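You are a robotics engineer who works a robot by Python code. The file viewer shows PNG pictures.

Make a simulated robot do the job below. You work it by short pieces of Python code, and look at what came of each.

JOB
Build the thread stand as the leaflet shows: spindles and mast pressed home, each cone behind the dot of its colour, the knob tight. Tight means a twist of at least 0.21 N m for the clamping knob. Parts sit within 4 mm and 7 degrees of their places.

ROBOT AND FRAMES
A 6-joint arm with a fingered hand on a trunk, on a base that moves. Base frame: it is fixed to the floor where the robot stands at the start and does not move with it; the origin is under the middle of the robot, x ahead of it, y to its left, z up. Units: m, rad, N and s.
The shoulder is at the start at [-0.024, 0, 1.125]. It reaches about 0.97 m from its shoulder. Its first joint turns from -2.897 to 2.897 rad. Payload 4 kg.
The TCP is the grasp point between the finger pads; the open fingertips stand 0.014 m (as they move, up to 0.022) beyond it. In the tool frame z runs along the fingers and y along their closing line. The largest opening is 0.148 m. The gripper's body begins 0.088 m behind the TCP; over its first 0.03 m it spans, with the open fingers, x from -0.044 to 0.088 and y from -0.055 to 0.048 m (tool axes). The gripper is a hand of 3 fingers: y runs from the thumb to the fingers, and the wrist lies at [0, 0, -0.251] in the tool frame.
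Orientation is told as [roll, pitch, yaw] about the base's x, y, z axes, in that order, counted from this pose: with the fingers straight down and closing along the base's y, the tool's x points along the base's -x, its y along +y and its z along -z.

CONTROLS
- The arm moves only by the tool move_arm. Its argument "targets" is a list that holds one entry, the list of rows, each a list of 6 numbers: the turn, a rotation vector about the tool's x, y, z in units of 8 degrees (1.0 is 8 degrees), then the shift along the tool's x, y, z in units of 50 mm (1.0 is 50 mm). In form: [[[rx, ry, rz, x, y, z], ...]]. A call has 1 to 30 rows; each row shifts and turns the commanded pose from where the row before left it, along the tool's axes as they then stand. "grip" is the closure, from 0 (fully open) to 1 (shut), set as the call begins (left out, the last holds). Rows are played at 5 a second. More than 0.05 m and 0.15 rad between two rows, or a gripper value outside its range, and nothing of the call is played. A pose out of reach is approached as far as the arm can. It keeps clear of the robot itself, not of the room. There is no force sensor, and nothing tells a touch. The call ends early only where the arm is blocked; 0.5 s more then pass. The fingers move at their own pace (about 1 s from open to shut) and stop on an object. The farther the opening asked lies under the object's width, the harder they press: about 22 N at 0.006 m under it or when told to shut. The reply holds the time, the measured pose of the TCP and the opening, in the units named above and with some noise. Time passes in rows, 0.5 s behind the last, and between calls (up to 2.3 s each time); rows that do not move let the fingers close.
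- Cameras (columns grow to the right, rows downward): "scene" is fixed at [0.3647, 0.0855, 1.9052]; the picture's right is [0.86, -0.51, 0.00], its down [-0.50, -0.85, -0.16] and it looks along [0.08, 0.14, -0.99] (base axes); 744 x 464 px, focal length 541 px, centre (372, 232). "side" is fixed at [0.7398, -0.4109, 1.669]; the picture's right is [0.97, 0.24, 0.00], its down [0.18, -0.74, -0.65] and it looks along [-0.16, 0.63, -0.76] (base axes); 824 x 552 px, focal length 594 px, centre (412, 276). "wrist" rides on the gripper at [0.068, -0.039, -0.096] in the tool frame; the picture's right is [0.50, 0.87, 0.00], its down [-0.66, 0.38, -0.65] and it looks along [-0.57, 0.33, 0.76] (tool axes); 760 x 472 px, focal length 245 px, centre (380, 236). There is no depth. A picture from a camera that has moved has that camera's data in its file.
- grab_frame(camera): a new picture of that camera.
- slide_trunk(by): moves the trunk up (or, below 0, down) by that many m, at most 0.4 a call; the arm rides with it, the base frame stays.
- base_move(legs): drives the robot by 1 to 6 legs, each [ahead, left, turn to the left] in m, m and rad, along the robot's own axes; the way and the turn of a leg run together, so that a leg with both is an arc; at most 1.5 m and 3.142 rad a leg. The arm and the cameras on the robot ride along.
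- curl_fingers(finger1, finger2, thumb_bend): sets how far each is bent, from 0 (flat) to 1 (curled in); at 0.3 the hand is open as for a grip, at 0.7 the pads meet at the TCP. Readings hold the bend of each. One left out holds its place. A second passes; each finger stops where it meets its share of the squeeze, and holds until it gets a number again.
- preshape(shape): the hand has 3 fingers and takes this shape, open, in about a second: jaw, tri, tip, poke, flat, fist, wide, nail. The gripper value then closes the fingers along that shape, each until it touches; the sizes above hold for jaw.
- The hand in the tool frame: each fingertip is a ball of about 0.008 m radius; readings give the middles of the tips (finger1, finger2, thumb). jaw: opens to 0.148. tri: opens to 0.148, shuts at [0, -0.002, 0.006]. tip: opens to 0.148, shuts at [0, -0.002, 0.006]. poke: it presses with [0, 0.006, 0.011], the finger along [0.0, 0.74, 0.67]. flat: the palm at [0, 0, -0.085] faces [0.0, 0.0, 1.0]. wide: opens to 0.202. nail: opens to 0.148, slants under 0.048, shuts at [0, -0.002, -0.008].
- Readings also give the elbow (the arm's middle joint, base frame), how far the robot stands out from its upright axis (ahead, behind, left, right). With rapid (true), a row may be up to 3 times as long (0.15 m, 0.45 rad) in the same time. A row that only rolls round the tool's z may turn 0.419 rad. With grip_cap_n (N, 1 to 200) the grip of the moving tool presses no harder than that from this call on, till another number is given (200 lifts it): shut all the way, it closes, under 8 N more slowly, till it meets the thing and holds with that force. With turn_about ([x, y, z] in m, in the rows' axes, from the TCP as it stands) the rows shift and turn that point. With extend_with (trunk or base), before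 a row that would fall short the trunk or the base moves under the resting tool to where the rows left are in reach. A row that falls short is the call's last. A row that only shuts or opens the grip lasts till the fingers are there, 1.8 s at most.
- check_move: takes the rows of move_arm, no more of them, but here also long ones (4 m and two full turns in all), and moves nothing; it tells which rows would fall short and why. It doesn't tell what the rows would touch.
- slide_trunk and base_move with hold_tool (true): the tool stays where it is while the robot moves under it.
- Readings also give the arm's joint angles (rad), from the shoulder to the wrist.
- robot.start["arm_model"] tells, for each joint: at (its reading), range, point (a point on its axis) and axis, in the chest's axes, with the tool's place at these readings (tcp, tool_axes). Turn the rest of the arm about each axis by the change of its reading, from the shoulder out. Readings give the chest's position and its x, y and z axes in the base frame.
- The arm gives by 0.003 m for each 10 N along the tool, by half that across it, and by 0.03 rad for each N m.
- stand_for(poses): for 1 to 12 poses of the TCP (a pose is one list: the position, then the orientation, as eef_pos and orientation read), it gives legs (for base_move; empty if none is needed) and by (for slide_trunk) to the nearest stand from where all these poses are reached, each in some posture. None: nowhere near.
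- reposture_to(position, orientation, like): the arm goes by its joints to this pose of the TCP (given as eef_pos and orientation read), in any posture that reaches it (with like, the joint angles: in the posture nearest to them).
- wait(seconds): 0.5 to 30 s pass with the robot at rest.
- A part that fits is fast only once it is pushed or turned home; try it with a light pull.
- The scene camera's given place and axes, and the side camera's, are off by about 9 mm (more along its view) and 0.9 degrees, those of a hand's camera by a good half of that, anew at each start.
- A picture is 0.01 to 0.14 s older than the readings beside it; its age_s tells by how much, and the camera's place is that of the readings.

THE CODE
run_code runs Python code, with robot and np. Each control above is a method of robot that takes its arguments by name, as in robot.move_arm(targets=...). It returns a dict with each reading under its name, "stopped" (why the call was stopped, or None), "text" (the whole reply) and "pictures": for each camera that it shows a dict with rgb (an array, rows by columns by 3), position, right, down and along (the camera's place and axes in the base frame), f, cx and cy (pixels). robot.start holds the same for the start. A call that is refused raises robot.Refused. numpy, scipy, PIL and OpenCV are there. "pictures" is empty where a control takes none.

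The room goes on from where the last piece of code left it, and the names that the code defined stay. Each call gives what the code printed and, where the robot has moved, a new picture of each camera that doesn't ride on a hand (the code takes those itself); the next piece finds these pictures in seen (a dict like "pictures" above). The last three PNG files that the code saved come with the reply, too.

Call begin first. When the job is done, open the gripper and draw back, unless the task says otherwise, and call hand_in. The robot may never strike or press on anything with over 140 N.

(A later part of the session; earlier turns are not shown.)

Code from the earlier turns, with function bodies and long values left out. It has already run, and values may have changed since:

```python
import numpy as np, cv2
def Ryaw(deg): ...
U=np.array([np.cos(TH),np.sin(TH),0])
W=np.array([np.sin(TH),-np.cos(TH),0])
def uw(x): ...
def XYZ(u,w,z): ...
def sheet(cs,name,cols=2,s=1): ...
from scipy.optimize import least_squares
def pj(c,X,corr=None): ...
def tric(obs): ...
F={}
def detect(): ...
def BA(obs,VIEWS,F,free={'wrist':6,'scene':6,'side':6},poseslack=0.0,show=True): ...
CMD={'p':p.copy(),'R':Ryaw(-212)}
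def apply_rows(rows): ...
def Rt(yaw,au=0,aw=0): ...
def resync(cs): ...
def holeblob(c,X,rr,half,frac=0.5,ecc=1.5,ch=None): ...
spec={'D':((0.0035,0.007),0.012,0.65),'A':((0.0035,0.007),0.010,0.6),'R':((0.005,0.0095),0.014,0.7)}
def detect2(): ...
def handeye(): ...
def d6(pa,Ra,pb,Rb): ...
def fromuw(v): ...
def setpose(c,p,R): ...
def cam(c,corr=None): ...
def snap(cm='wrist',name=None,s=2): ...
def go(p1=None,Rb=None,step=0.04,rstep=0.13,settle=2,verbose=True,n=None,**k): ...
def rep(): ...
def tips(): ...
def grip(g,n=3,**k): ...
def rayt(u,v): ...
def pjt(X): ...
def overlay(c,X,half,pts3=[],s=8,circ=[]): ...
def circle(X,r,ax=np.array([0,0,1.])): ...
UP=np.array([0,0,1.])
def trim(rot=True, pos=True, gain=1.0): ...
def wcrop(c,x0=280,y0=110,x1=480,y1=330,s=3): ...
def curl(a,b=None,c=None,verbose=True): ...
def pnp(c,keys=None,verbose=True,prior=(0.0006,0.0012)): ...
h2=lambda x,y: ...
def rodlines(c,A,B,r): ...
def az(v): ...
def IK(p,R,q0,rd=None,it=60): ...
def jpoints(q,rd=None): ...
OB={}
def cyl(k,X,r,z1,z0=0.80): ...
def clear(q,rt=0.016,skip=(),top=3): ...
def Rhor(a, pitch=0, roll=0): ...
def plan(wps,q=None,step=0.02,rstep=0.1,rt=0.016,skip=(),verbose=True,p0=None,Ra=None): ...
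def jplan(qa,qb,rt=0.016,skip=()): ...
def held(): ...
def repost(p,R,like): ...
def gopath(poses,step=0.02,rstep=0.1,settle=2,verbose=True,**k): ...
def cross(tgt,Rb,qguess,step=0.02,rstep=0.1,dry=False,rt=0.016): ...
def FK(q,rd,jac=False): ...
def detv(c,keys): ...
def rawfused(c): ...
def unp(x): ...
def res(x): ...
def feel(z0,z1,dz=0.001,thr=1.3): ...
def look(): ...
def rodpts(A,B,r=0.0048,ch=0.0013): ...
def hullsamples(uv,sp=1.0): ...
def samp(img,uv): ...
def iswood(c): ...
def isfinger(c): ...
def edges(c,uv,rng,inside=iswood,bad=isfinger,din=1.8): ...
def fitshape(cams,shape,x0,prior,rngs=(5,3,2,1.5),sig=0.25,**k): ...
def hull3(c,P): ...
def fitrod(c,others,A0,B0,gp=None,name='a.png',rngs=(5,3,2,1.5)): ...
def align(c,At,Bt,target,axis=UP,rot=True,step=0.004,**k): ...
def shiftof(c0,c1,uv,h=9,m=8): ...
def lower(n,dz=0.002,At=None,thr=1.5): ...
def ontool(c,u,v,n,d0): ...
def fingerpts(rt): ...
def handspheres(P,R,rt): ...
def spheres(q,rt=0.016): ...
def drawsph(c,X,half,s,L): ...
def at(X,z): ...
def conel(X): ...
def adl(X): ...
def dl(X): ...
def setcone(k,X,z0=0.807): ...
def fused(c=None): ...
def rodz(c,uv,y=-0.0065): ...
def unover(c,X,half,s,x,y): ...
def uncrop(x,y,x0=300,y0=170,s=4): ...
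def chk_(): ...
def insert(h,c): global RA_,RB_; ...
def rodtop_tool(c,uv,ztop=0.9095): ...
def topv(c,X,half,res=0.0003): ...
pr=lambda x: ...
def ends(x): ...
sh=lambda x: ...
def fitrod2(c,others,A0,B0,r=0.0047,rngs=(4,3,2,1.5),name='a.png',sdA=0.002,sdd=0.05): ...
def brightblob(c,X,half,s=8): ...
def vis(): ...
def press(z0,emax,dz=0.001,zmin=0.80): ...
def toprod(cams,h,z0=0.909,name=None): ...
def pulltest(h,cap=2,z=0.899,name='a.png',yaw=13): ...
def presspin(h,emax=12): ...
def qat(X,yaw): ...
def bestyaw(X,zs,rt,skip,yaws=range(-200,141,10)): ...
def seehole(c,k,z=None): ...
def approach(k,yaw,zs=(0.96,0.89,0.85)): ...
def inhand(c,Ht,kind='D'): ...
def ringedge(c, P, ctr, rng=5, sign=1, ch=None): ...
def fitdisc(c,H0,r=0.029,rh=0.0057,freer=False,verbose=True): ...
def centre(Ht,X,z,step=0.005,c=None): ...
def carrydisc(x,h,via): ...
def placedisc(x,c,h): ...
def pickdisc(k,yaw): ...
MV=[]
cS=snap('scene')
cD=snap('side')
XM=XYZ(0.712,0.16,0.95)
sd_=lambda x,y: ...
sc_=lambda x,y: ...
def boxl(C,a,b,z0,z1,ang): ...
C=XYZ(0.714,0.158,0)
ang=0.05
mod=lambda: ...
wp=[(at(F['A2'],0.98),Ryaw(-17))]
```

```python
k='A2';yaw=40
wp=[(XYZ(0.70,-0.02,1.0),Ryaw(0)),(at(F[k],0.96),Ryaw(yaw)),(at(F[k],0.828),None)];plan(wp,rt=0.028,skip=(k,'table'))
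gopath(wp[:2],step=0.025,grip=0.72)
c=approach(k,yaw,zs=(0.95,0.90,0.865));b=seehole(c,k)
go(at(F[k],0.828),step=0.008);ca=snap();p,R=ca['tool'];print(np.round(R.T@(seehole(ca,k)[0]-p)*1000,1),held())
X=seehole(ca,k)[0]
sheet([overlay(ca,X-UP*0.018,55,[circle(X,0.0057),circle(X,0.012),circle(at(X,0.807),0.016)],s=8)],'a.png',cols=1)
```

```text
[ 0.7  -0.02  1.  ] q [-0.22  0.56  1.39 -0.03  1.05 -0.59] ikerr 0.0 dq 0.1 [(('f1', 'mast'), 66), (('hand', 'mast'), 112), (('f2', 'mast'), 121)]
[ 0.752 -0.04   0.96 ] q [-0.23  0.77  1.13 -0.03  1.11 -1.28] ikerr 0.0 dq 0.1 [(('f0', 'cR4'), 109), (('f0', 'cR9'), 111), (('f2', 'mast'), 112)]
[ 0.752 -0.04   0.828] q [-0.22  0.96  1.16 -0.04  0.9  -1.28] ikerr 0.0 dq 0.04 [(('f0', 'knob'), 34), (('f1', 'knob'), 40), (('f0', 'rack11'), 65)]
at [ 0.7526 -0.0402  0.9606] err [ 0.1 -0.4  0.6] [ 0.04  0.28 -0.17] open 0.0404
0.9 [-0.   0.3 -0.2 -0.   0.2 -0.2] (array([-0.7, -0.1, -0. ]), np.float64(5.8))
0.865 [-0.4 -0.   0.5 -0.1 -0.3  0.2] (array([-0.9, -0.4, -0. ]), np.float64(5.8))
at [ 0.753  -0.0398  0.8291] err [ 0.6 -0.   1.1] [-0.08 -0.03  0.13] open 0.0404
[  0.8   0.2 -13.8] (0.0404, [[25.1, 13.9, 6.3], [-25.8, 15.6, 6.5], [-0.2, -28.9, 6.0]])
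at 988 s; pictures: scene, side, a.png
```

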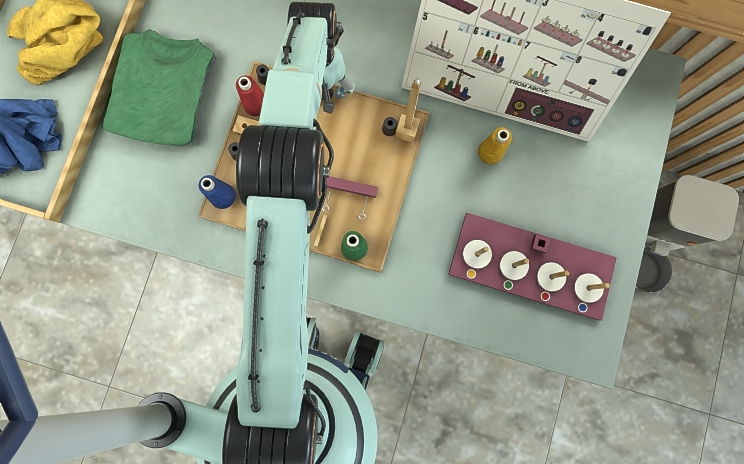

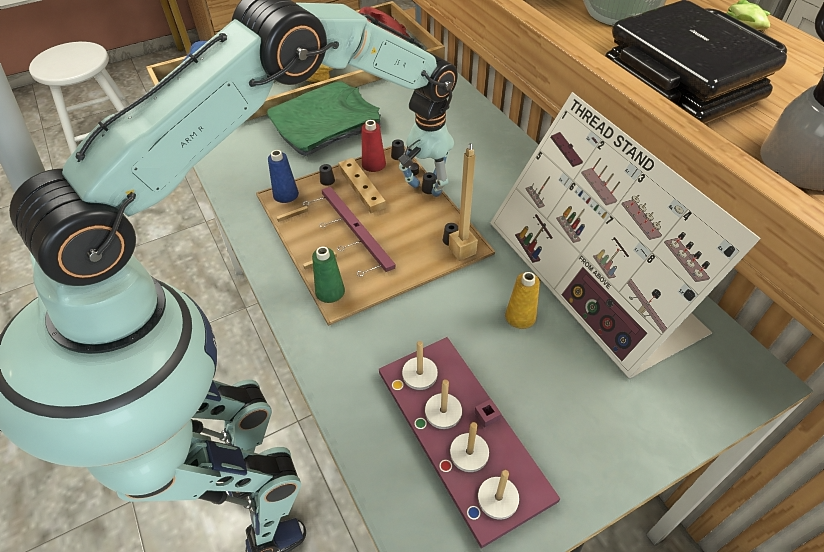

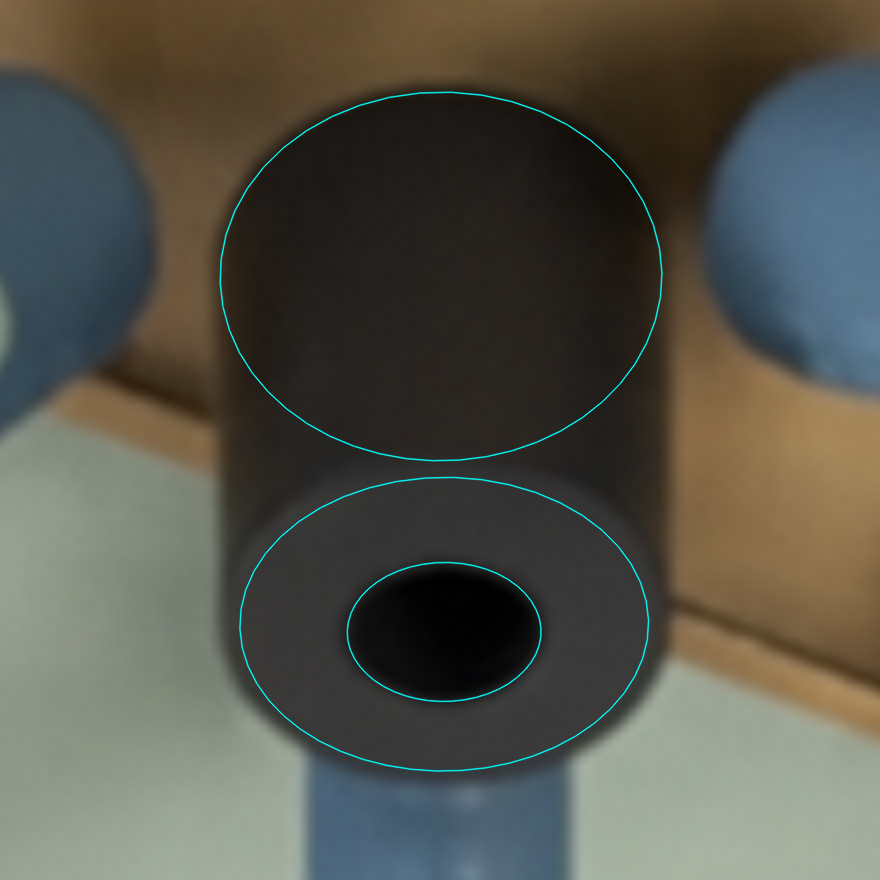

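```python
isdark=lambda v:v.max()<75 and v.max()-v.min()<22
def frus(c,x,dims):
    p,R=c['tool'];ax=R@np.array([x[3]*10,x[4]*10,1]);ax/=np.linalg.norm(ax);C=p+R@x[:3]
    a=R[:,0]-ax*(ax@R[:,0]);a/=np.linalg.norm(a);b=np.cross(ax,a);t=np.linspace(0,2*np.pi,49)[:,None];E=np.cos(t)*a+np.sin(t)*b
    return C,ax,[C+ax*h+r*E for h,r in dims]
def fitseat(c,x0,dims=None,cal=False,verbose=True,name=None):
    dims=SD if dims is None else dims
    x=np.r_[x0[:3],x0[3:5] if len(x0)>3 else [0,0],[d[1] for d in dims]];xi=x.copy()
    dm=lambda x:[(d[0],r) for d,r in zip(dims,x[5:])]
    for rng in (4,2.5,1.5):
        C,ax,(Q,P1,P2)=frus(c,x,dm(x));ed=edges(c,pj(c,np.r_[P1[:-1],P2[:-1]]),rng,inside=isdark);e2=ringedge(c,Q,C,rng,-1)
        def res(x):
            C,ax,(Q,P1,P2)=frus(c,x,dm(x));uv=pj(c,np.r_[P1[:-1],P2[:-1]]);b=pj(c,Q)
            pri=np.r_[(x[2:5]-xi[2:5])*1e5] if cal else (x[5:]-xi[5:])*1e5
            return np.r_[[w*((uv[i]*(1-t)+uv[j]*t-e)@n)/0.25 for i,j,t,n,e,w in ed],[(b[i]-e)@n/0.2 for i,n,e in e2],np.tile(pri,10)]
        s=least_squares(res,x,x_scale=0.001,loss='soft_l1');x=s.x
    C,ax,Ps=frus(c,x,dm(x));p,R=c['tool'];Bt=R.T@(C+ax*dims[2][0]-p)
    if verbose: print('seat top',np.round(x[:3]*1000,2),'bottom',np.round(Bt*1000,2),'tilt',np.round(np.degrees(x[3:5]*10),1),np.round(x[5:]*1000,2) if cal else '',len(ed),len(e2),round(np.std(s.fun[:-30]),2))
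    if name: sheet([overlay(c,C+ax*0.018,55,Ps,s=8)],name,cols=1)
    return x,Bt
SD=[(0,0.0057),(0,0.013),(0.036,0.0164)]
x,Bt=fitseat(ca,R.T@(X-p),cal=True);SD=[(d[0],r) for d,r in zip(SD,x[5:])]
x,Bt=fitseat(ca,x)
grip(0.77,n=3);grip(1.0,n=9,grip_cap_n=5);cb=snap();x,Bt=fitseat(cb,x)
go(CMD['p']+UP*0.012,step=0.004,verbose=False);c=snap();x,Bt=fitseat(c,x,name='a.png');print(held())
```

```text
seat top [  0.77   0.26 -13.83] bottom [ 0.77  0.26 22.17] tilt [ 0. -0.] [ 5.63 13.17 16.3 ] 186 48 1.11
seat top [  0.62   0.36 -13.72] bottom [ 0.81  0.24 22.28] tilt [ 0.3 -0.2]  185 48 1.05
grip 0.77 open 0.0329 bend [0.62, 0.62, 0.61] tips [[21.3, 11.5, 5.5], [-20.9, 11.5, 4.9], [-0.3, -24.3, 6.0]]
grip 1.0 open 0.0258 bend [0.64, 0.64, 0.63] tips [[17.0, 9.6, 5.2], [-17.0, 10.2, 4.8], [-0.4, -20.8, 6.0]]
seat top [ -0.     0.02 -14.42] bottom [ 0.44  0.03 21.58] tilt [0.7 0. ]  113 48 0.8
seat top [ -0.29   0.28 -14.02] bottom [-0.08  0.2  21.98] tilt [ 0.3 -0.1]  120 48 0.74
(0.0254, [[17.1, 11.3, 6.1], [-18.3, 10.1, 5.1], [-0.4, -20.8, 6.0]])
at 993 s; pictures: scene, side, a.png
```

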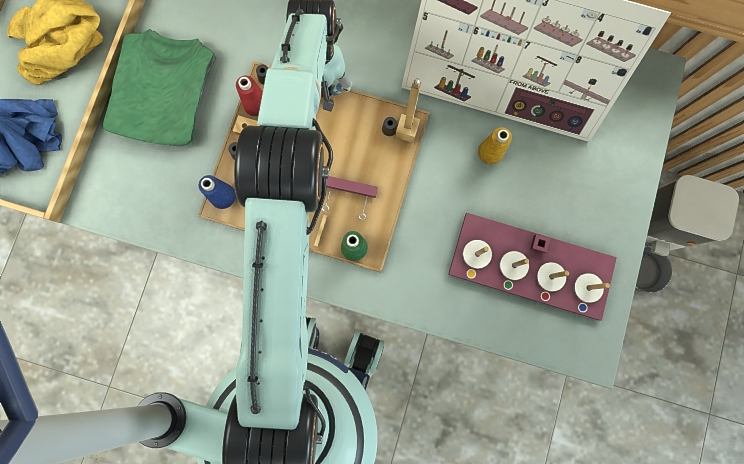

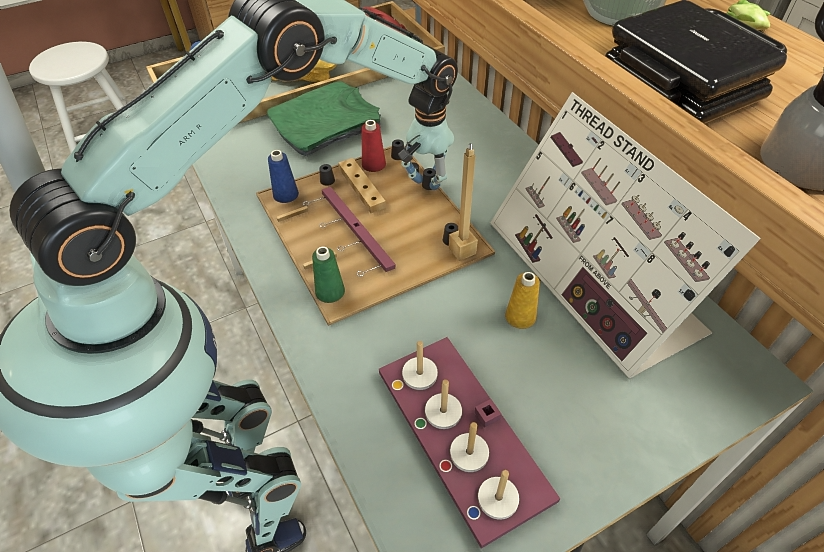

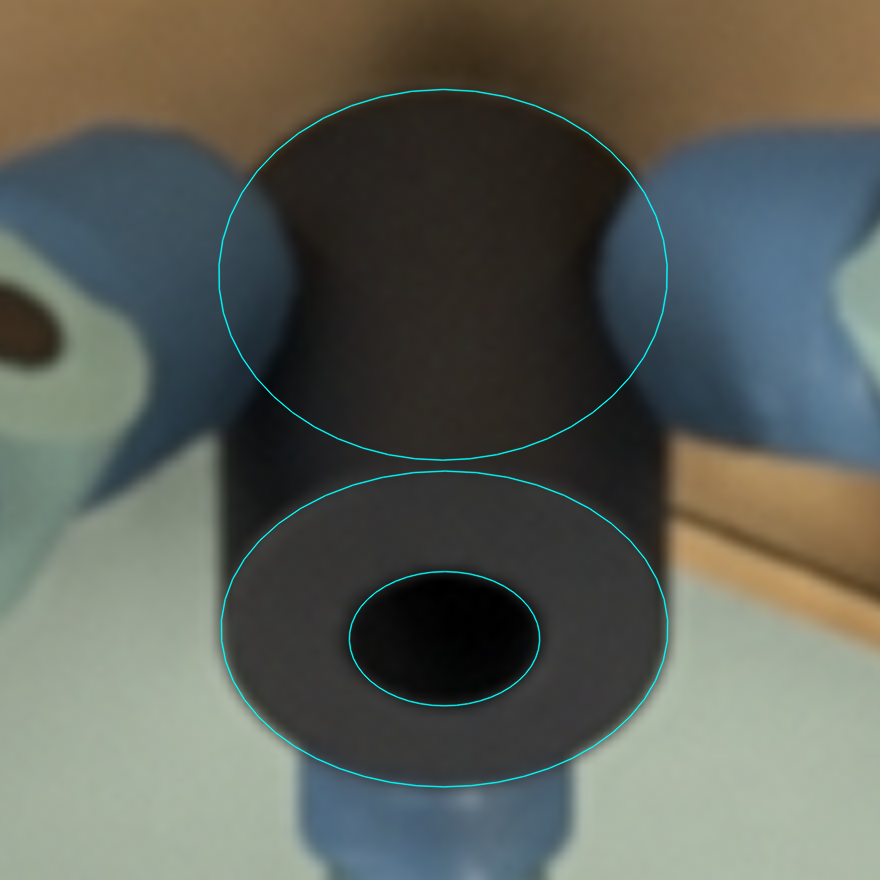

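```python
OB.pop('A2')
wp=[(at(CMD['p'],0.87),None),(XYZ(0.62,0.02,0.88),Ryaw(25)),(XYZ(0.56,0.16,0.89),Ryaw(13)),(XYZ(0.54,0.27,0.955),None),(XYZ(0.54,0.52,0.955),None),(at(F['h3'],0.955),None)]
plan(wp,rt=0.021)
gopath(wp[:3],step=0.02,verbose=False);x,Bt=fitseat(snap(),x)
gopath(wp[3:],step=0.022);c,e=vis();x,Bt=fitseat(c,x,name='a.png')
```

```text
[ 0.752 -0.04   0.87 ] q [-0.23  0.89  1.16 -0.04  0.96 -1.28] ikerr 0.0 dq 0.03 [(('f1', 'table'), 42), (('f0', 'knob'), 42), (('f2', 'table'), 42)]
[0.62 0.02 0.88] q [-0.17  0.56  1.82 -0.04  0.63 -1.07] ikerr 0.0 dq 0.1 [(('f0', 'rack13'), 42), (('f0', 'rack12'), 47), (('f0', 'rack11'), 53)]
[0.56 0.16 0.89] q [ 0.13  0.44  2.05  0.04  0.53 -1.22] ikerr 0.0 dq 0.04 [(('f0', 'bar10'), 50), (('f0', 'bar9'), 51), (('f2', 'bar12'), 51)]
[0.54  0.27  0.955] q [ 0.4   0.33  1.99  0.08  0.7  -1.51] ikerr 0.0 dq 0.04 [(('f0', 'cG4'), 62), (('f0', 'cG9'), 66), (('f0', 'cG3'), 69)]
[0.54  0.52  0.955] q [ 0.8   0.67  1.42  0.12  0.97 -1.92] ikerr 0.0 dq 0.06 [(('f2', 'P0'), 37), (('f0', 'P0'), 38), (('f2', 'P1'), 38)]
[0.499 0.594 0.955] q [ 0.94  0.76  1.27  0.12  1.04 -2.05] ikerr 0.0 dq 0.04 [(('f2', 'P3'), 31), (('f0', 'P2'), 34), (('f1', 'P3'), 34)]
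seat top [  0.46  -0.29 -14.73] bottom [ 0.18  0.05 21.26] tilt [-0.4  0.6]  101 48 1.09
at [0.4994 0.5944 0.9539] err [ 0.7 -0.  -1.1] [ 0.06  0.02 -0.18] open 0.0253
seat top [  0.03  -0.   -14.42] bottom [ 0.11  0.06 21.58] tilt [0.1 0.1]  101 48 1.3
at 1002 s; pictures: scene, side, a.png
```

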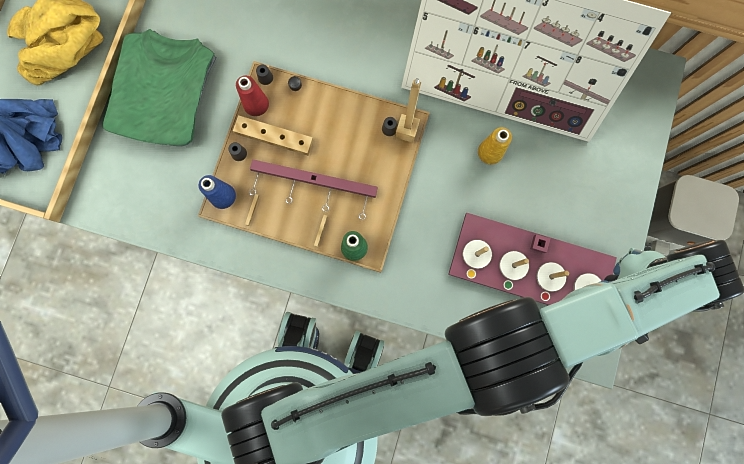

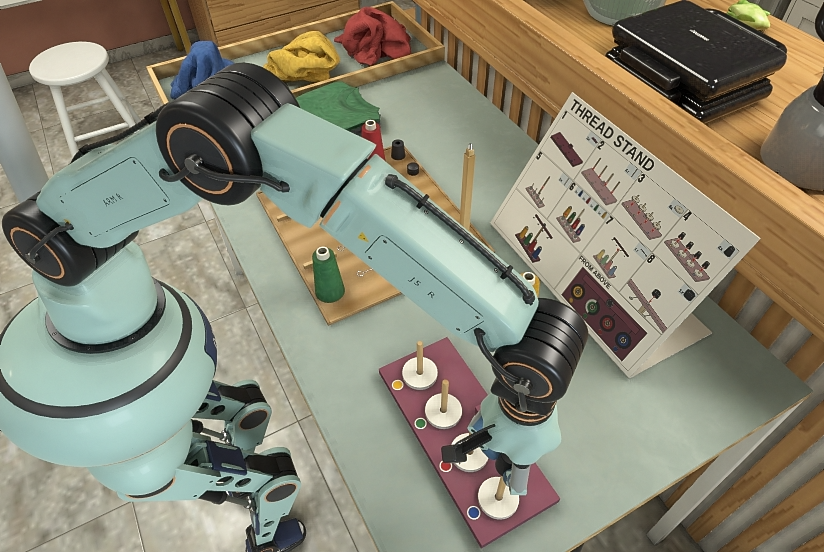

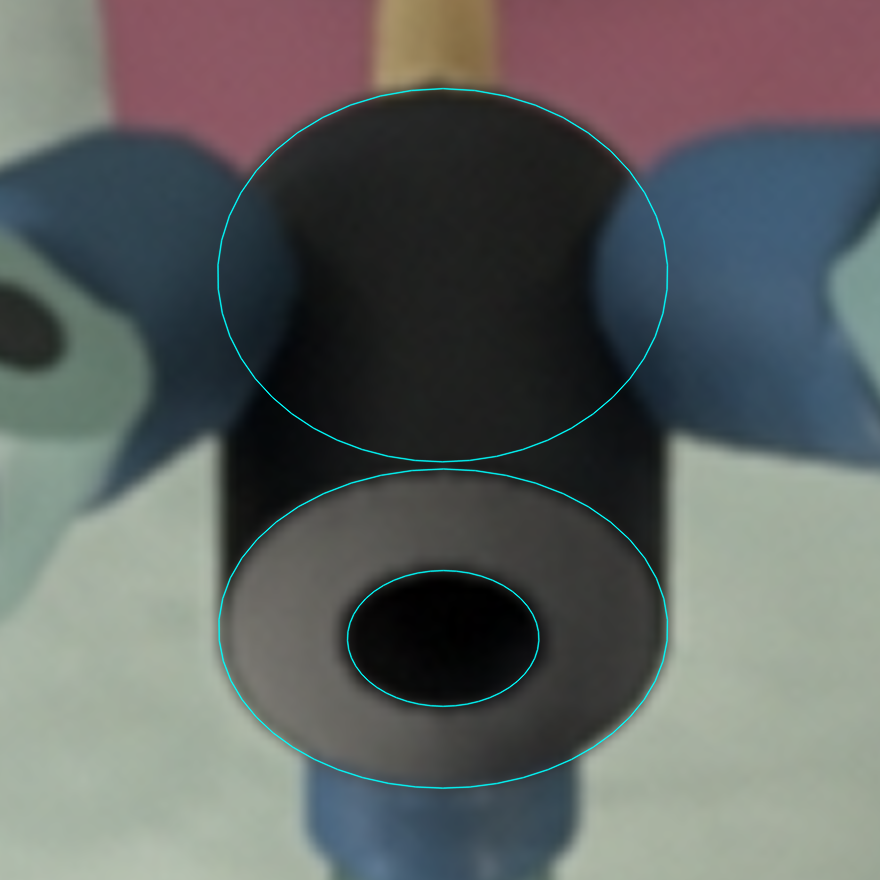

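```python
def toppx(c,x):
    p,R=c['tool'];b=holeblob(c,p+R@x[:3],*spec['A']);return None if b is None else R.T@(b[0]-p)
def placeseat(x,Bt,c,h):
    zb=Bt[2];c,d=centre(Bt,F[h],0.916+zb,c=c);ims=[];e0=d6(*c['tool'],CMD['p'],CMD['R']);t0=toppx(c,x)
    for z in (0.9125,0.9095,0.9065,0.902,0.895,0.885):
        c,d=centre(Bt,F[h],z+zb,c=c,step=0.003);ims.append(wcrop(c,320,170,440,300,2.5));e=d6(*c['tool'],CMD['p'],CMD['R'])-e0;t=toppx(c,x)
        if t is not None: print('   top moved',np.round((t-t0)*1000,1))
        if e[2]>2.0 or (t is not None and np.linalg.norm(t-t0)>0.0015): sheet(ims,'b.png',cols=5);raise Exception('resists')
    for z in (0.87,0.85,0.832,0.8252):
        c,d=centre(Bt,F[h],z+zb,c=c,step=0.006);ims.append(wcrop(c,320,170,440,300,2.5));e=d6(*c['tool'],CMD['p'],CMD['R'])-e0
        if e[2]>3: sheet(ims,'b.png',cols=5);raise Exception('resists')
    sheet(ims,'b.png',cols=5)
    grip(0.72,n=4);go(at(CMD['p'],0.955),step=0.02);cyl('AA'+h,F[h],0.0165,0.861)
placeseat(x,Bt,c,'h3')
```

```text
z 0.9375 off [ 0.13 -0.58] err [ 1.9 -0.9 -1.1  0.1  0.  -0.2]
z 0.9345 off [-0.64  0.28] err [ 1.2 -0.7 -0.6  0.1  0.  -0.2]
z 0.931 off [0.31 0.07] err [ 1.5 -0.6 -0.7  0.1  0.  -0.2]
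z 0.9284 off [0.33 0.02] err [ 1.8 -0.6 -0.4  0.1  0.  -0.2]
z 0.9229 off [-0.39 -0.72] err [ 1.5 -1.3 -1.1  0.1 -0.  -0.2]
z 0.9175 off [0.01 0.13] err [ 1.5 -1.2 -0.1  0.1  0.  -0.2]
z 0.9058 off [-0.04  0.17] err [ 1.4 -1.  -0.9  0.1 -0.  -0.2]
z 0.8918 off [0.06 0.44] err [ 1.5 -0.5 -0.7  0.1 -0.  -0.2]
z 0.8712 off [ 0.05 -0.45] err [ 1.6 -1.  -1.   0.1 -0.  -0.2]
z 0.8535 off [ 0.17 -0.1 ] err [ 1.7 -1.1 -1.1  0.1 -0.  -0.2]
z 0.8474 off [ 0.03 -0.16] err [ 1.8 -1.3 -0.5  0.1 -0.  -0.2]
grip 0.72 open 0.0438 bend [0.59, 0.59, 0.58] tips [[23.7, 15.2, 6.0], [-25.1, 13.1, 6.2], [0.2, -29.0, 5.2]]
at [0.4983 0.5939 0.955 ] err [ 1.4 -1.7  0. ] [ 0.05 -0.03 -0.07] open 0.044
at 1017 s; pictures: scene, side, b.png
```

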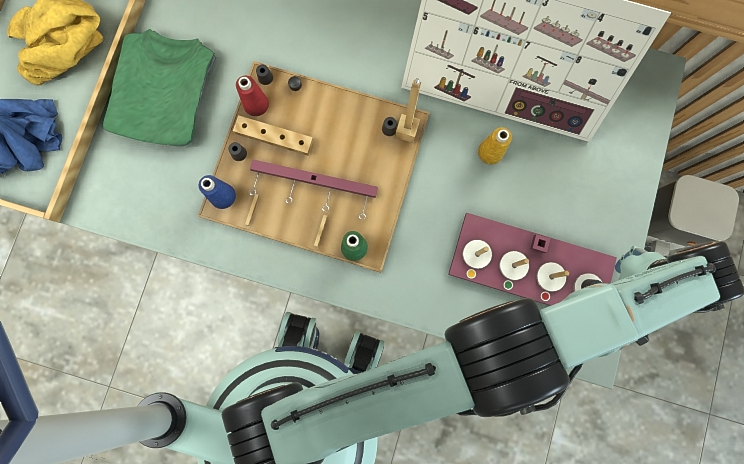

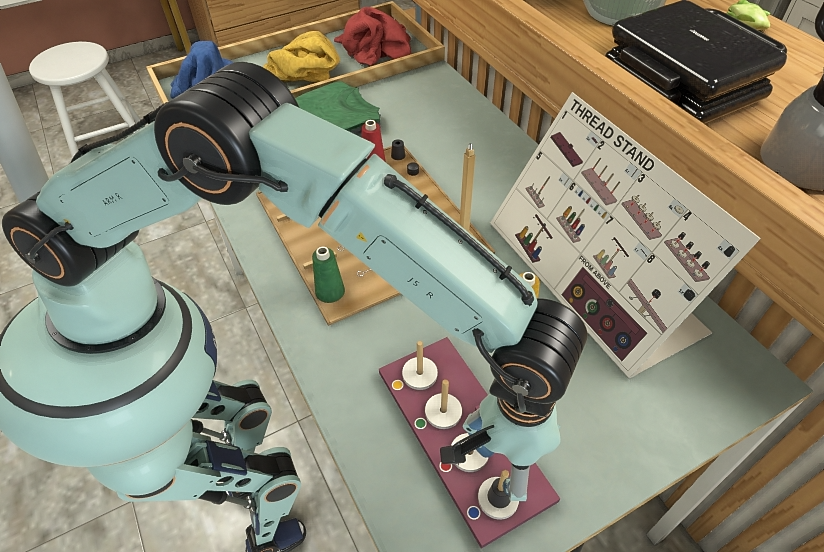

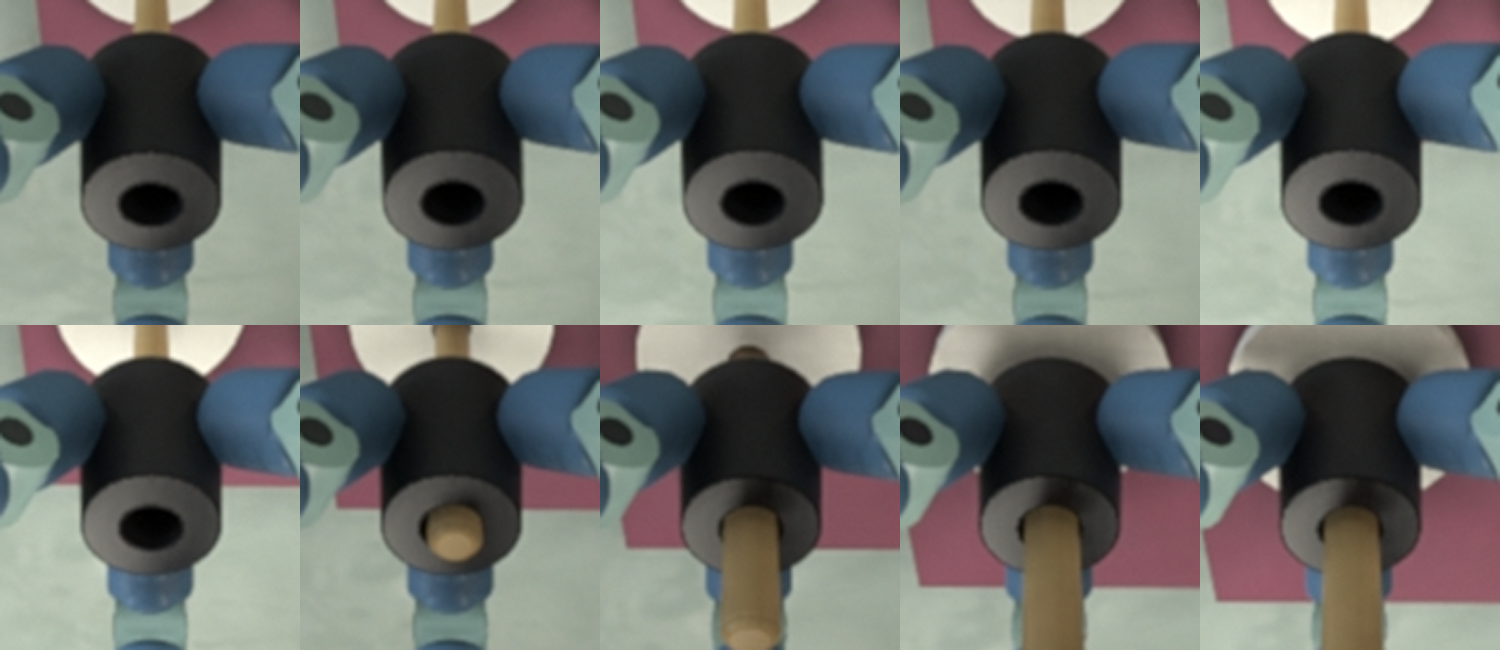

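```python
def toppx(c,x):
    try: return fitseat(c,x,verbose=False)[0][:3]
    except Exception: return None
def pickseat(k,yaw,via=None,z=0.829):
    wp=[(XYZ(0.54,0.30,0.97),Ryaw(13)),(XYZ(0.57,0.10,0.97),Ryaw((13+yaw)/2)),(at(F[k],0.97),Ryaw(yaw))] if via is None else via
    if uw(CMD['p'])[1]>0.3: wp=[(at(CMD['p'],0.97),None)]+wp
    plan(wp+[(at(F[k],z),None)],rt=0.028,skip=(k,'table'))
    gopath(wp,step=0.03,verbose=False,grip=0.73)
    c=approach(k,yaw,zs=(0.95,0.90,0.865))
    go(at(F[k],z),step=0.008,verbose=False);c=snap();p,R=c['tool'];x,Bt=fitseat(c,R.T@(F[k]-p))
    if np.linalg.norm(Bt[:2])>0.0008: go(CMD['p']+R@np.r_[Bt[:2],0],verbose=False);x[:2]-=Bt[:2]
    grip(0.77,n=3);grip(1.0,n=9,grip_cap_n=5);x,Bt=fitseat(snap(),x)
    go(CMD['p']+UP*0.012,step=0.004,verbose=False);c=snap();x,Bt=fitseat(c,x);OB.pop(k,None)
    return x,Bt,c
x,Bt,c=pickseat('A4',62);sheet([c],'a.png',cols=1,s=1.5)
```

```text
[0.497 0.596 0.97 ] q [ 0.94  0.74  1.26  0.12  1.07 -2.05] ikerr 0.0 dq 0.03 [(('f1', 'P3'), 50), (('f0', 'P3'), 51), (('f2', 'P3'), 51)]
[0.54 0.3  0.97] q [ 0.46  0.33  1.94  0.09  0.76 -1.57] ikerr 0.0 dq 0.07 [(('f0', 'P2'), 46), (('f2', 'P2'), 46), (('f0', 'P1'), 46)]
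[0.57 0.1  0.97] q [-0.    0.28  1.99 -0.    0.73 -1.48] ikerr 0.0 dq 0.04 [(('f2', 'P0'), 70), (('f1', 'mast'), 83), (('f0', 'cG4'), 87)]
[ 0.57  -0.177  0.97 ] q [-0.58  0.47  1.7  -0.1   0.86 -1.27] ikerr 0.0 dq 0.05 [(('f0', 'cB9'), 66), (('f0', 'cB4'), 67), (('f0', 'cB3'), 83)]
[ 0.57  -0.177  0.829] q [-0.56  0.72  1.72 -0.13  0.58 -1.25] ikerr 0.0 dq 0.04 [(('f0', 'cB2'), 10), (('f0', 'cB3'), 11), (('f2', 'bar0'), 11)]
0.9 [-0.4 -0.5 -0.5 -0.2 -0.3 -0.1] (array([-0.8, -0.3, -0. ]), np.float64(5.8))
0.865 [ 0.2 -0.7 -0.   0.4 -0.1 -0.1] (array([-0.8,  0.2, -0. ]), np.float64(5.8))
seat top [  0.68  -0.05 -12.96] bottom [ 0.94 -0.25 23.03] tilt [ 0.4 -0.3]  160 48 1.57
grip 0.77 open 0.0323 bend [0.63, 0.63, 0.61] tips [[18.3, 11.1, 5.1], [-18.9, 11.1, 5.2], [-0.6, -22.6, 4.8]]
grip 1.0 open 0.0307 bend [0.64, 0.64, 0.61] tips [[18.4, 10.5, 4.9], [-17.7, 9.7, 3.6], [0.4, -22.1, 4.6]]
seat top [  0.08  -1.12 -12.99] bottom [ 0.39 -1.42 23.01] tilt [ 0.5 -0.5]  80 48 1.47
seat top [ -0.06  -0.91 -12.76] bottom [ 0.16 -1.53 23.24] tilt [ 0.4 -1. ]  118 48 1.22
at 1033 s; pictures: scene, side, a.png
```

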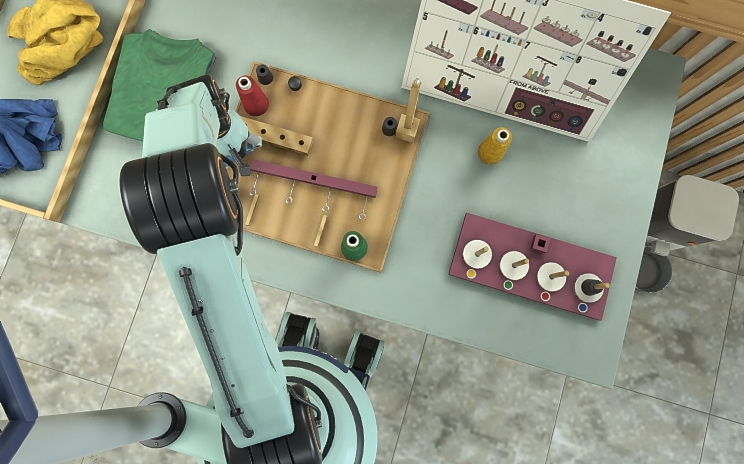

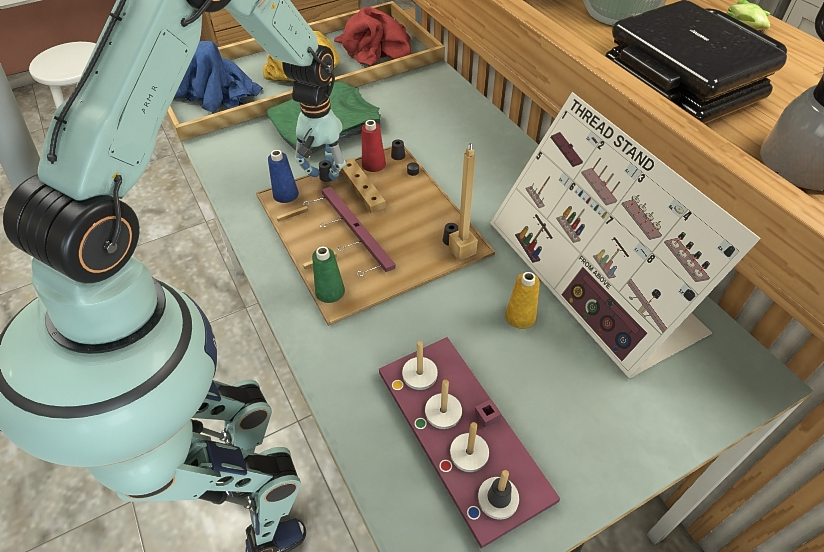

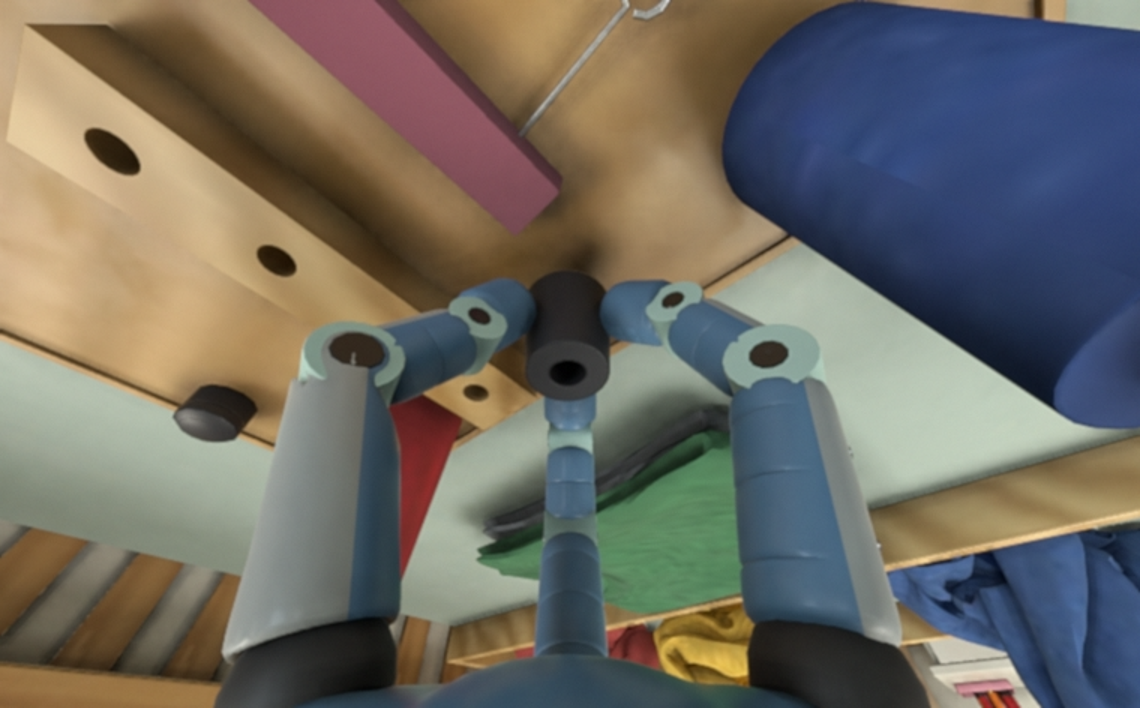

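```python
def carryseat(x,h,via):
    wp=via+[(XYZ(0.54,0.27,0.955),Ryaw(13)),(at(F[h],0.955),Ryaw(13))]
    plan(wp,rt=0.021)
    gopath(wp[:len(via)],step=0.02,verbose=False);x,Bt=fitseat(snap(),x);assert x[2]<-0.008
    gopath(wp[len(via):],step=0.022);c,e=vis();x,Bt=fitseat(c,x);assert x[2]<-0.008
    return x,Bt,c
x,Bt,c=carryseat(x,'h2',[(at(CMD['p'],0.88),None),(XYZ(0.575,-0.08,0.89),Ryaw(55)),(XYZ(0.57,0.16,0.90),Ryaw(13))])
placeseat(x,Bt,c,'h2')
```

```text
[ 0.57  -0.177  0.88 ] q [-0.56  0.62  1.74 -0.11  0.67 -1.26] ikerr 0.0 dq 0.04 [(('f0', 'cB4'), 14), (('f0', 'cB3'), 16), (('f0', 'cB9'), 23)]
[ 0.575 -0.08   0.89 ] q [-0.39  0.52  1.89 -0.09  0.61 -1.33] ikerr 0.0 dq 0.04 [(('f0', 'cB4'), 21), (('f0', 'cB9'), 26), (('f0', 'cB3'), 31)]
[0.57 0.16 0.9 ] q [ 0.13  0.43  2.01  0.03  0.57 -1.21] ikerr 0.0 dq 0.04 [(('f1', 'rack10'), 53), (('f1', 'rack11'), 53), (('f1', 'rack9'), 54)]
[0.54  0.27  0.955] q [ 0.4   0.33  1.99  0.08  0.7  -1.51] ikerr 0.0 dq 0.04 [(('f2', 'P0'), 72), (('f0', 'cG4'), 73), (('f0', 'cG9'), 77)]
[0.5   0.516 0.955] q [ 0.85  0.6   1.56  0.13  0.9  -1.98] ikerr 0.0 dq 0.05 [(('f0', 'P0'), 31), (('f2', 'P1'), 31), (('f0', 'P1'), 31)]
seat top [  0.09  -1.32 -12.95] bottom [-0.04 -1.66 23.05] tilt [-0.2 -0.5]  106 48 1.16
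at [0.502  0.5172 0.9566] err [2.4 0.8 1.6] [-0.09 -0.08  0.42] open 0.0301
seat top [ -0.51  -1.35 -12.82] bottom [ 0.15 -1.89 23.17] tilt [ 1.1 -0.9]  102 48 1.02
z 0.9389 off [-0.12 -0.33] err [ 2.5  0.4  1.3 -0.  -0.1  0.4]
z 0.9351 off [-0.25 -0.28] err [ 2.2  0.1  0.8 -0.  -0.1  0.4]
   top moved [-0. -0.  0.]
z 0.9331 off [-0.24 -0.35] err [ 2.  -0.2  1.2 -0.1 -0.1  0.4]
   top moved [ 0.1 -0.  -0. ]
z 0.93 off [0.67 0.37] err [ 2.6  0.1  1.6 -0.  -0.1  0.4]
   top moved [ 0.7 -0.3 -0.2]
z 0.9253 off [-0.54 -0.12] err [ 2.1  0.   1.7 -0.  -0.1  0.4]
   top moved [ 0.7 -0.4 -0.2]
z 0.9177 off [ 0.51 -0.03] err [ 2.6  0.   1.2 -0.  -0.1  0.4]
   top moved [ 0.5 -0.6 -0.1]
z 0.9085 off [0.57 0.21] err [ 3.2  0.2  1.5 -0.  -0.   0.4]
   top moved [ 0.6 -0.4 -0.2]
z 0.8926 off [-0.41  0.29] err [ 2.8  0.5  1.  -0.  -0.1  0.4]
z 0.8729 off [0.09 0.13] err [ 2.9  0.6  0.8 -0.  -0.1  0.4]
z 0.8555 off [-0.09  0.37] err [ 2.8  1.   1.1  0.  -0.1  0.4]
z 0.8491 off [-0.27 -0.13] err [ 2.5  0.9  1.8 -0.  -0.1  0.4]
grip 0.72 open 0.0427 bend [0.59, 0.59, 0.58] tips [[24.7, 13.5, 5.9], [-24.3, 14.0, 5.8], [-0.3, -29.1, 6.1]]
at [0.4997 0.5142 0.9565] err [1.8 0.4 1.5] [-0.05 -0.11  0.39] open 0.0424
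at 1056 s; pictures: scene, side, b.png
```

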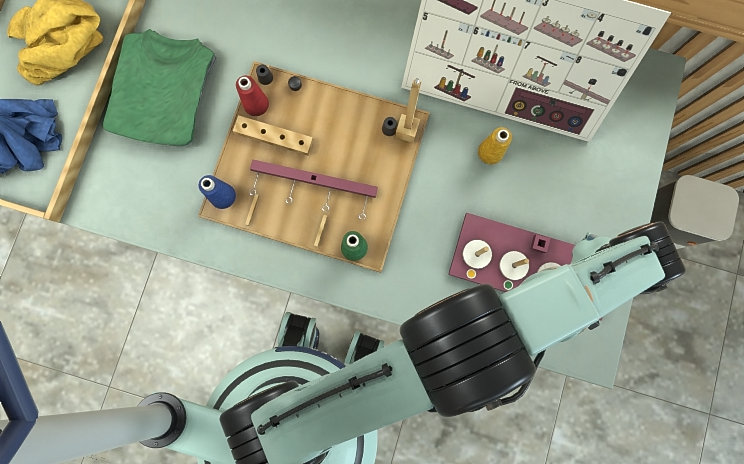

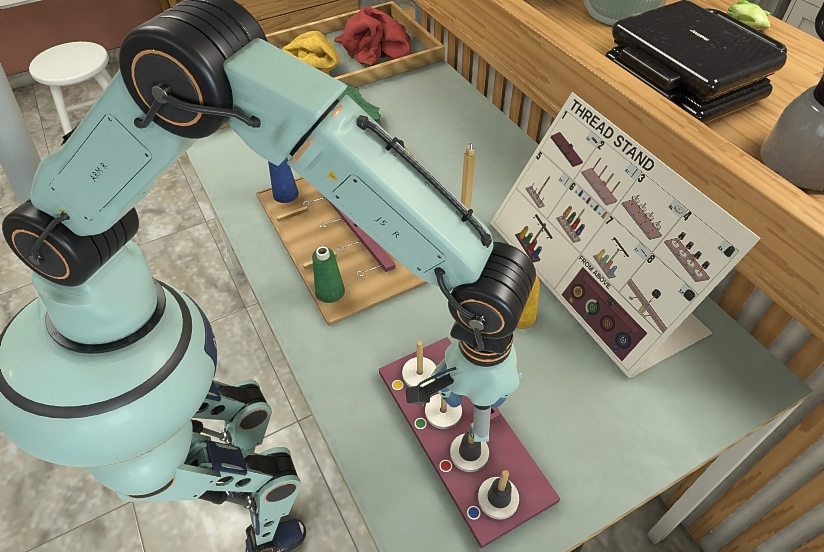

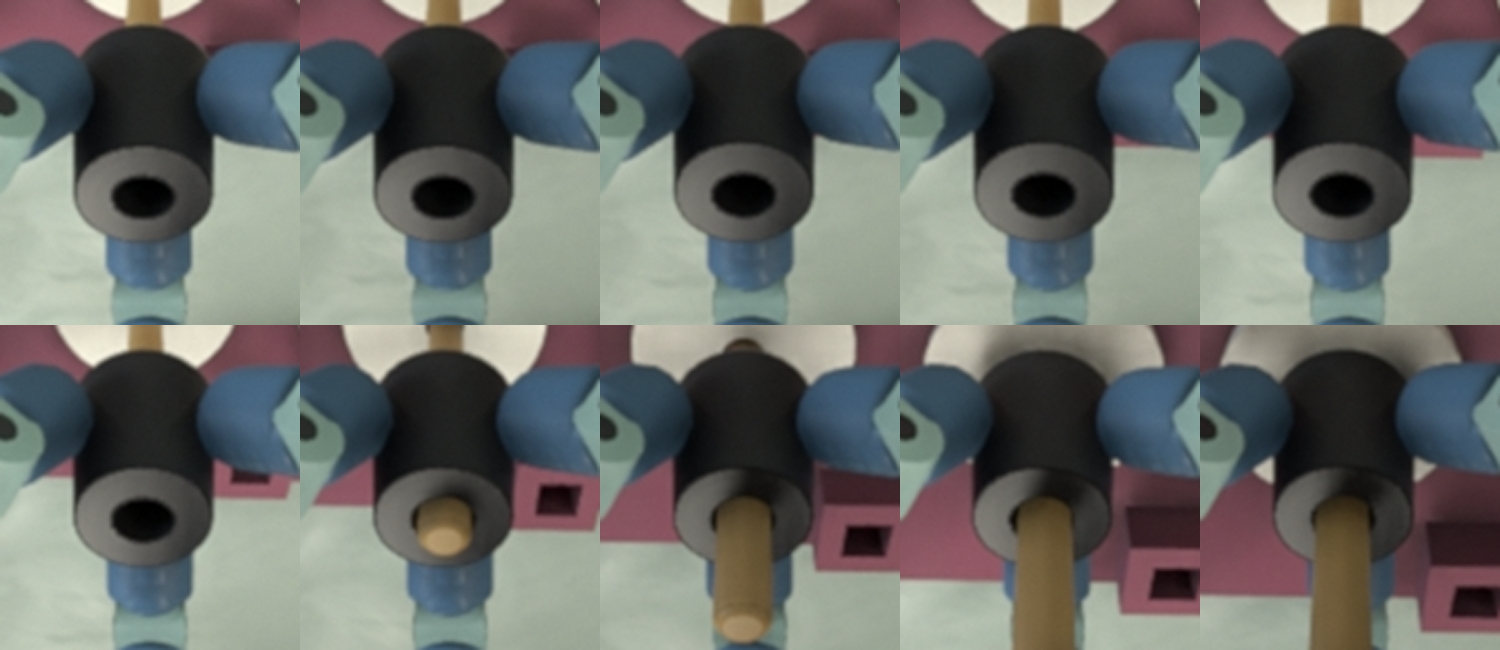

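```python
x,Bt,c=pickseat('A1',-109,via=[(XYZ(0.54,0.30,0.97),Ryaw(13)),(XYZ(0.57,0.05,0.97),Ryaw(-20)),(XYZ(0.66,-0.08,0.98),Ryaw(-70)),(at(F['A1'],0.98),Ryaw(-109))],z=0.833);sheet([c],'a.png',cols=1,s=1.5)
```

```text
[0.498 0.514 0.97 ] q [ 0.85  0.57  1.56  0.12  0.93 -1.98] ikerr 0.0 dq 0.03 [(('f1', 'P2'), 50), (('f2', 'P2'), 50), (('f0', 'P2'), 52)]
[0.54 0.3  0.97] q [ 0.46  0.33  1.94  0.09  0.76 -1.57] ikerr 0.0 dq 0.05 [(('f2', 'P2'), 46), (('f0', 'P1'), 46), (('f2', 'P1'), 46)]
[0.57 0.05 0.97] q [-0.12  0.29  1.98 -0.02  0.74 -0.34] ikerr 0.0 dq 0.1 [(('f2', 'P0'), 70), (('f1', 'mast'), 85), (('f2', 'cG4'), 85)]
[ 0.66 -0.08  0.98] q [-0.34  0.54  1.52 -0.05  0.96  0.76] ikerr 0.0 dq 0.13 [(('f0', 'cR9'), 80), (('f0', 'cR4'), 81), (('f2', 'cR4'), 96)]
[ 0.748 -0.175  0.98 ] q [-0.43  0.9   0.83 -0.06  1.29  1.52] ikerr 0.0 dq 0.14 [(('f2', 'cR9'), 49), (('f2', 'cR4'), 59), (('f1', 'cR9'), 62)]
[ 0.748 -0.175  0.833] q [-0.42  1.08  0.89 -0.06  1.05  1.52] ikerr 0.0 dq 0.04 [(('f1', 'knob'), 18), (('f1', 'cR1'), 19), (('f1', 'cR0'), 19)]
0.9 [ 0.5  0.2  0.1 -0.2 -0.   0.2] (array([ 0.1, -1.3, -0. ]), np.float64(5.8))
0.865 [ 0.2  0.2 -0.1 -0.2 -0.1  0.1] (array([ 0. , -1.1,  0. ]), np.float64(5.9))
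seat top [ 0.12 -0.29 -9.95] bottom [ 0.36 -0.45 26.04] tilt [ 0.4 -0.3]  162 48 1.09
grip 0.77 open 0.0351 bend [0.61, 0.61, 0.6] tips [[20.9, 11.5, 4.4], [-21.3, 11.9, 5.9], [0.4, -24.2, 5.0]]
grip 1.0 open 0.0238 bend [0.64, 0.64, 0.63] tips [[17.0, 9.4, 6.5], [-17.2, 10.3, 5.9], [-0.1, -19.8, 6.5]]
seat top [  0.71  -0.3  -10.37] bottom [ 0.56 -0.23 25.63] tilt [-0.2  0.1]  104 48 1.11
seat top [  0.43  -0.39 -10.15] bottom [ 0.33 -0.13 25.85] tilt [-0.1  0.4]  111 48 0.95
at 1074 s; pictures: scene, side, a.png
```

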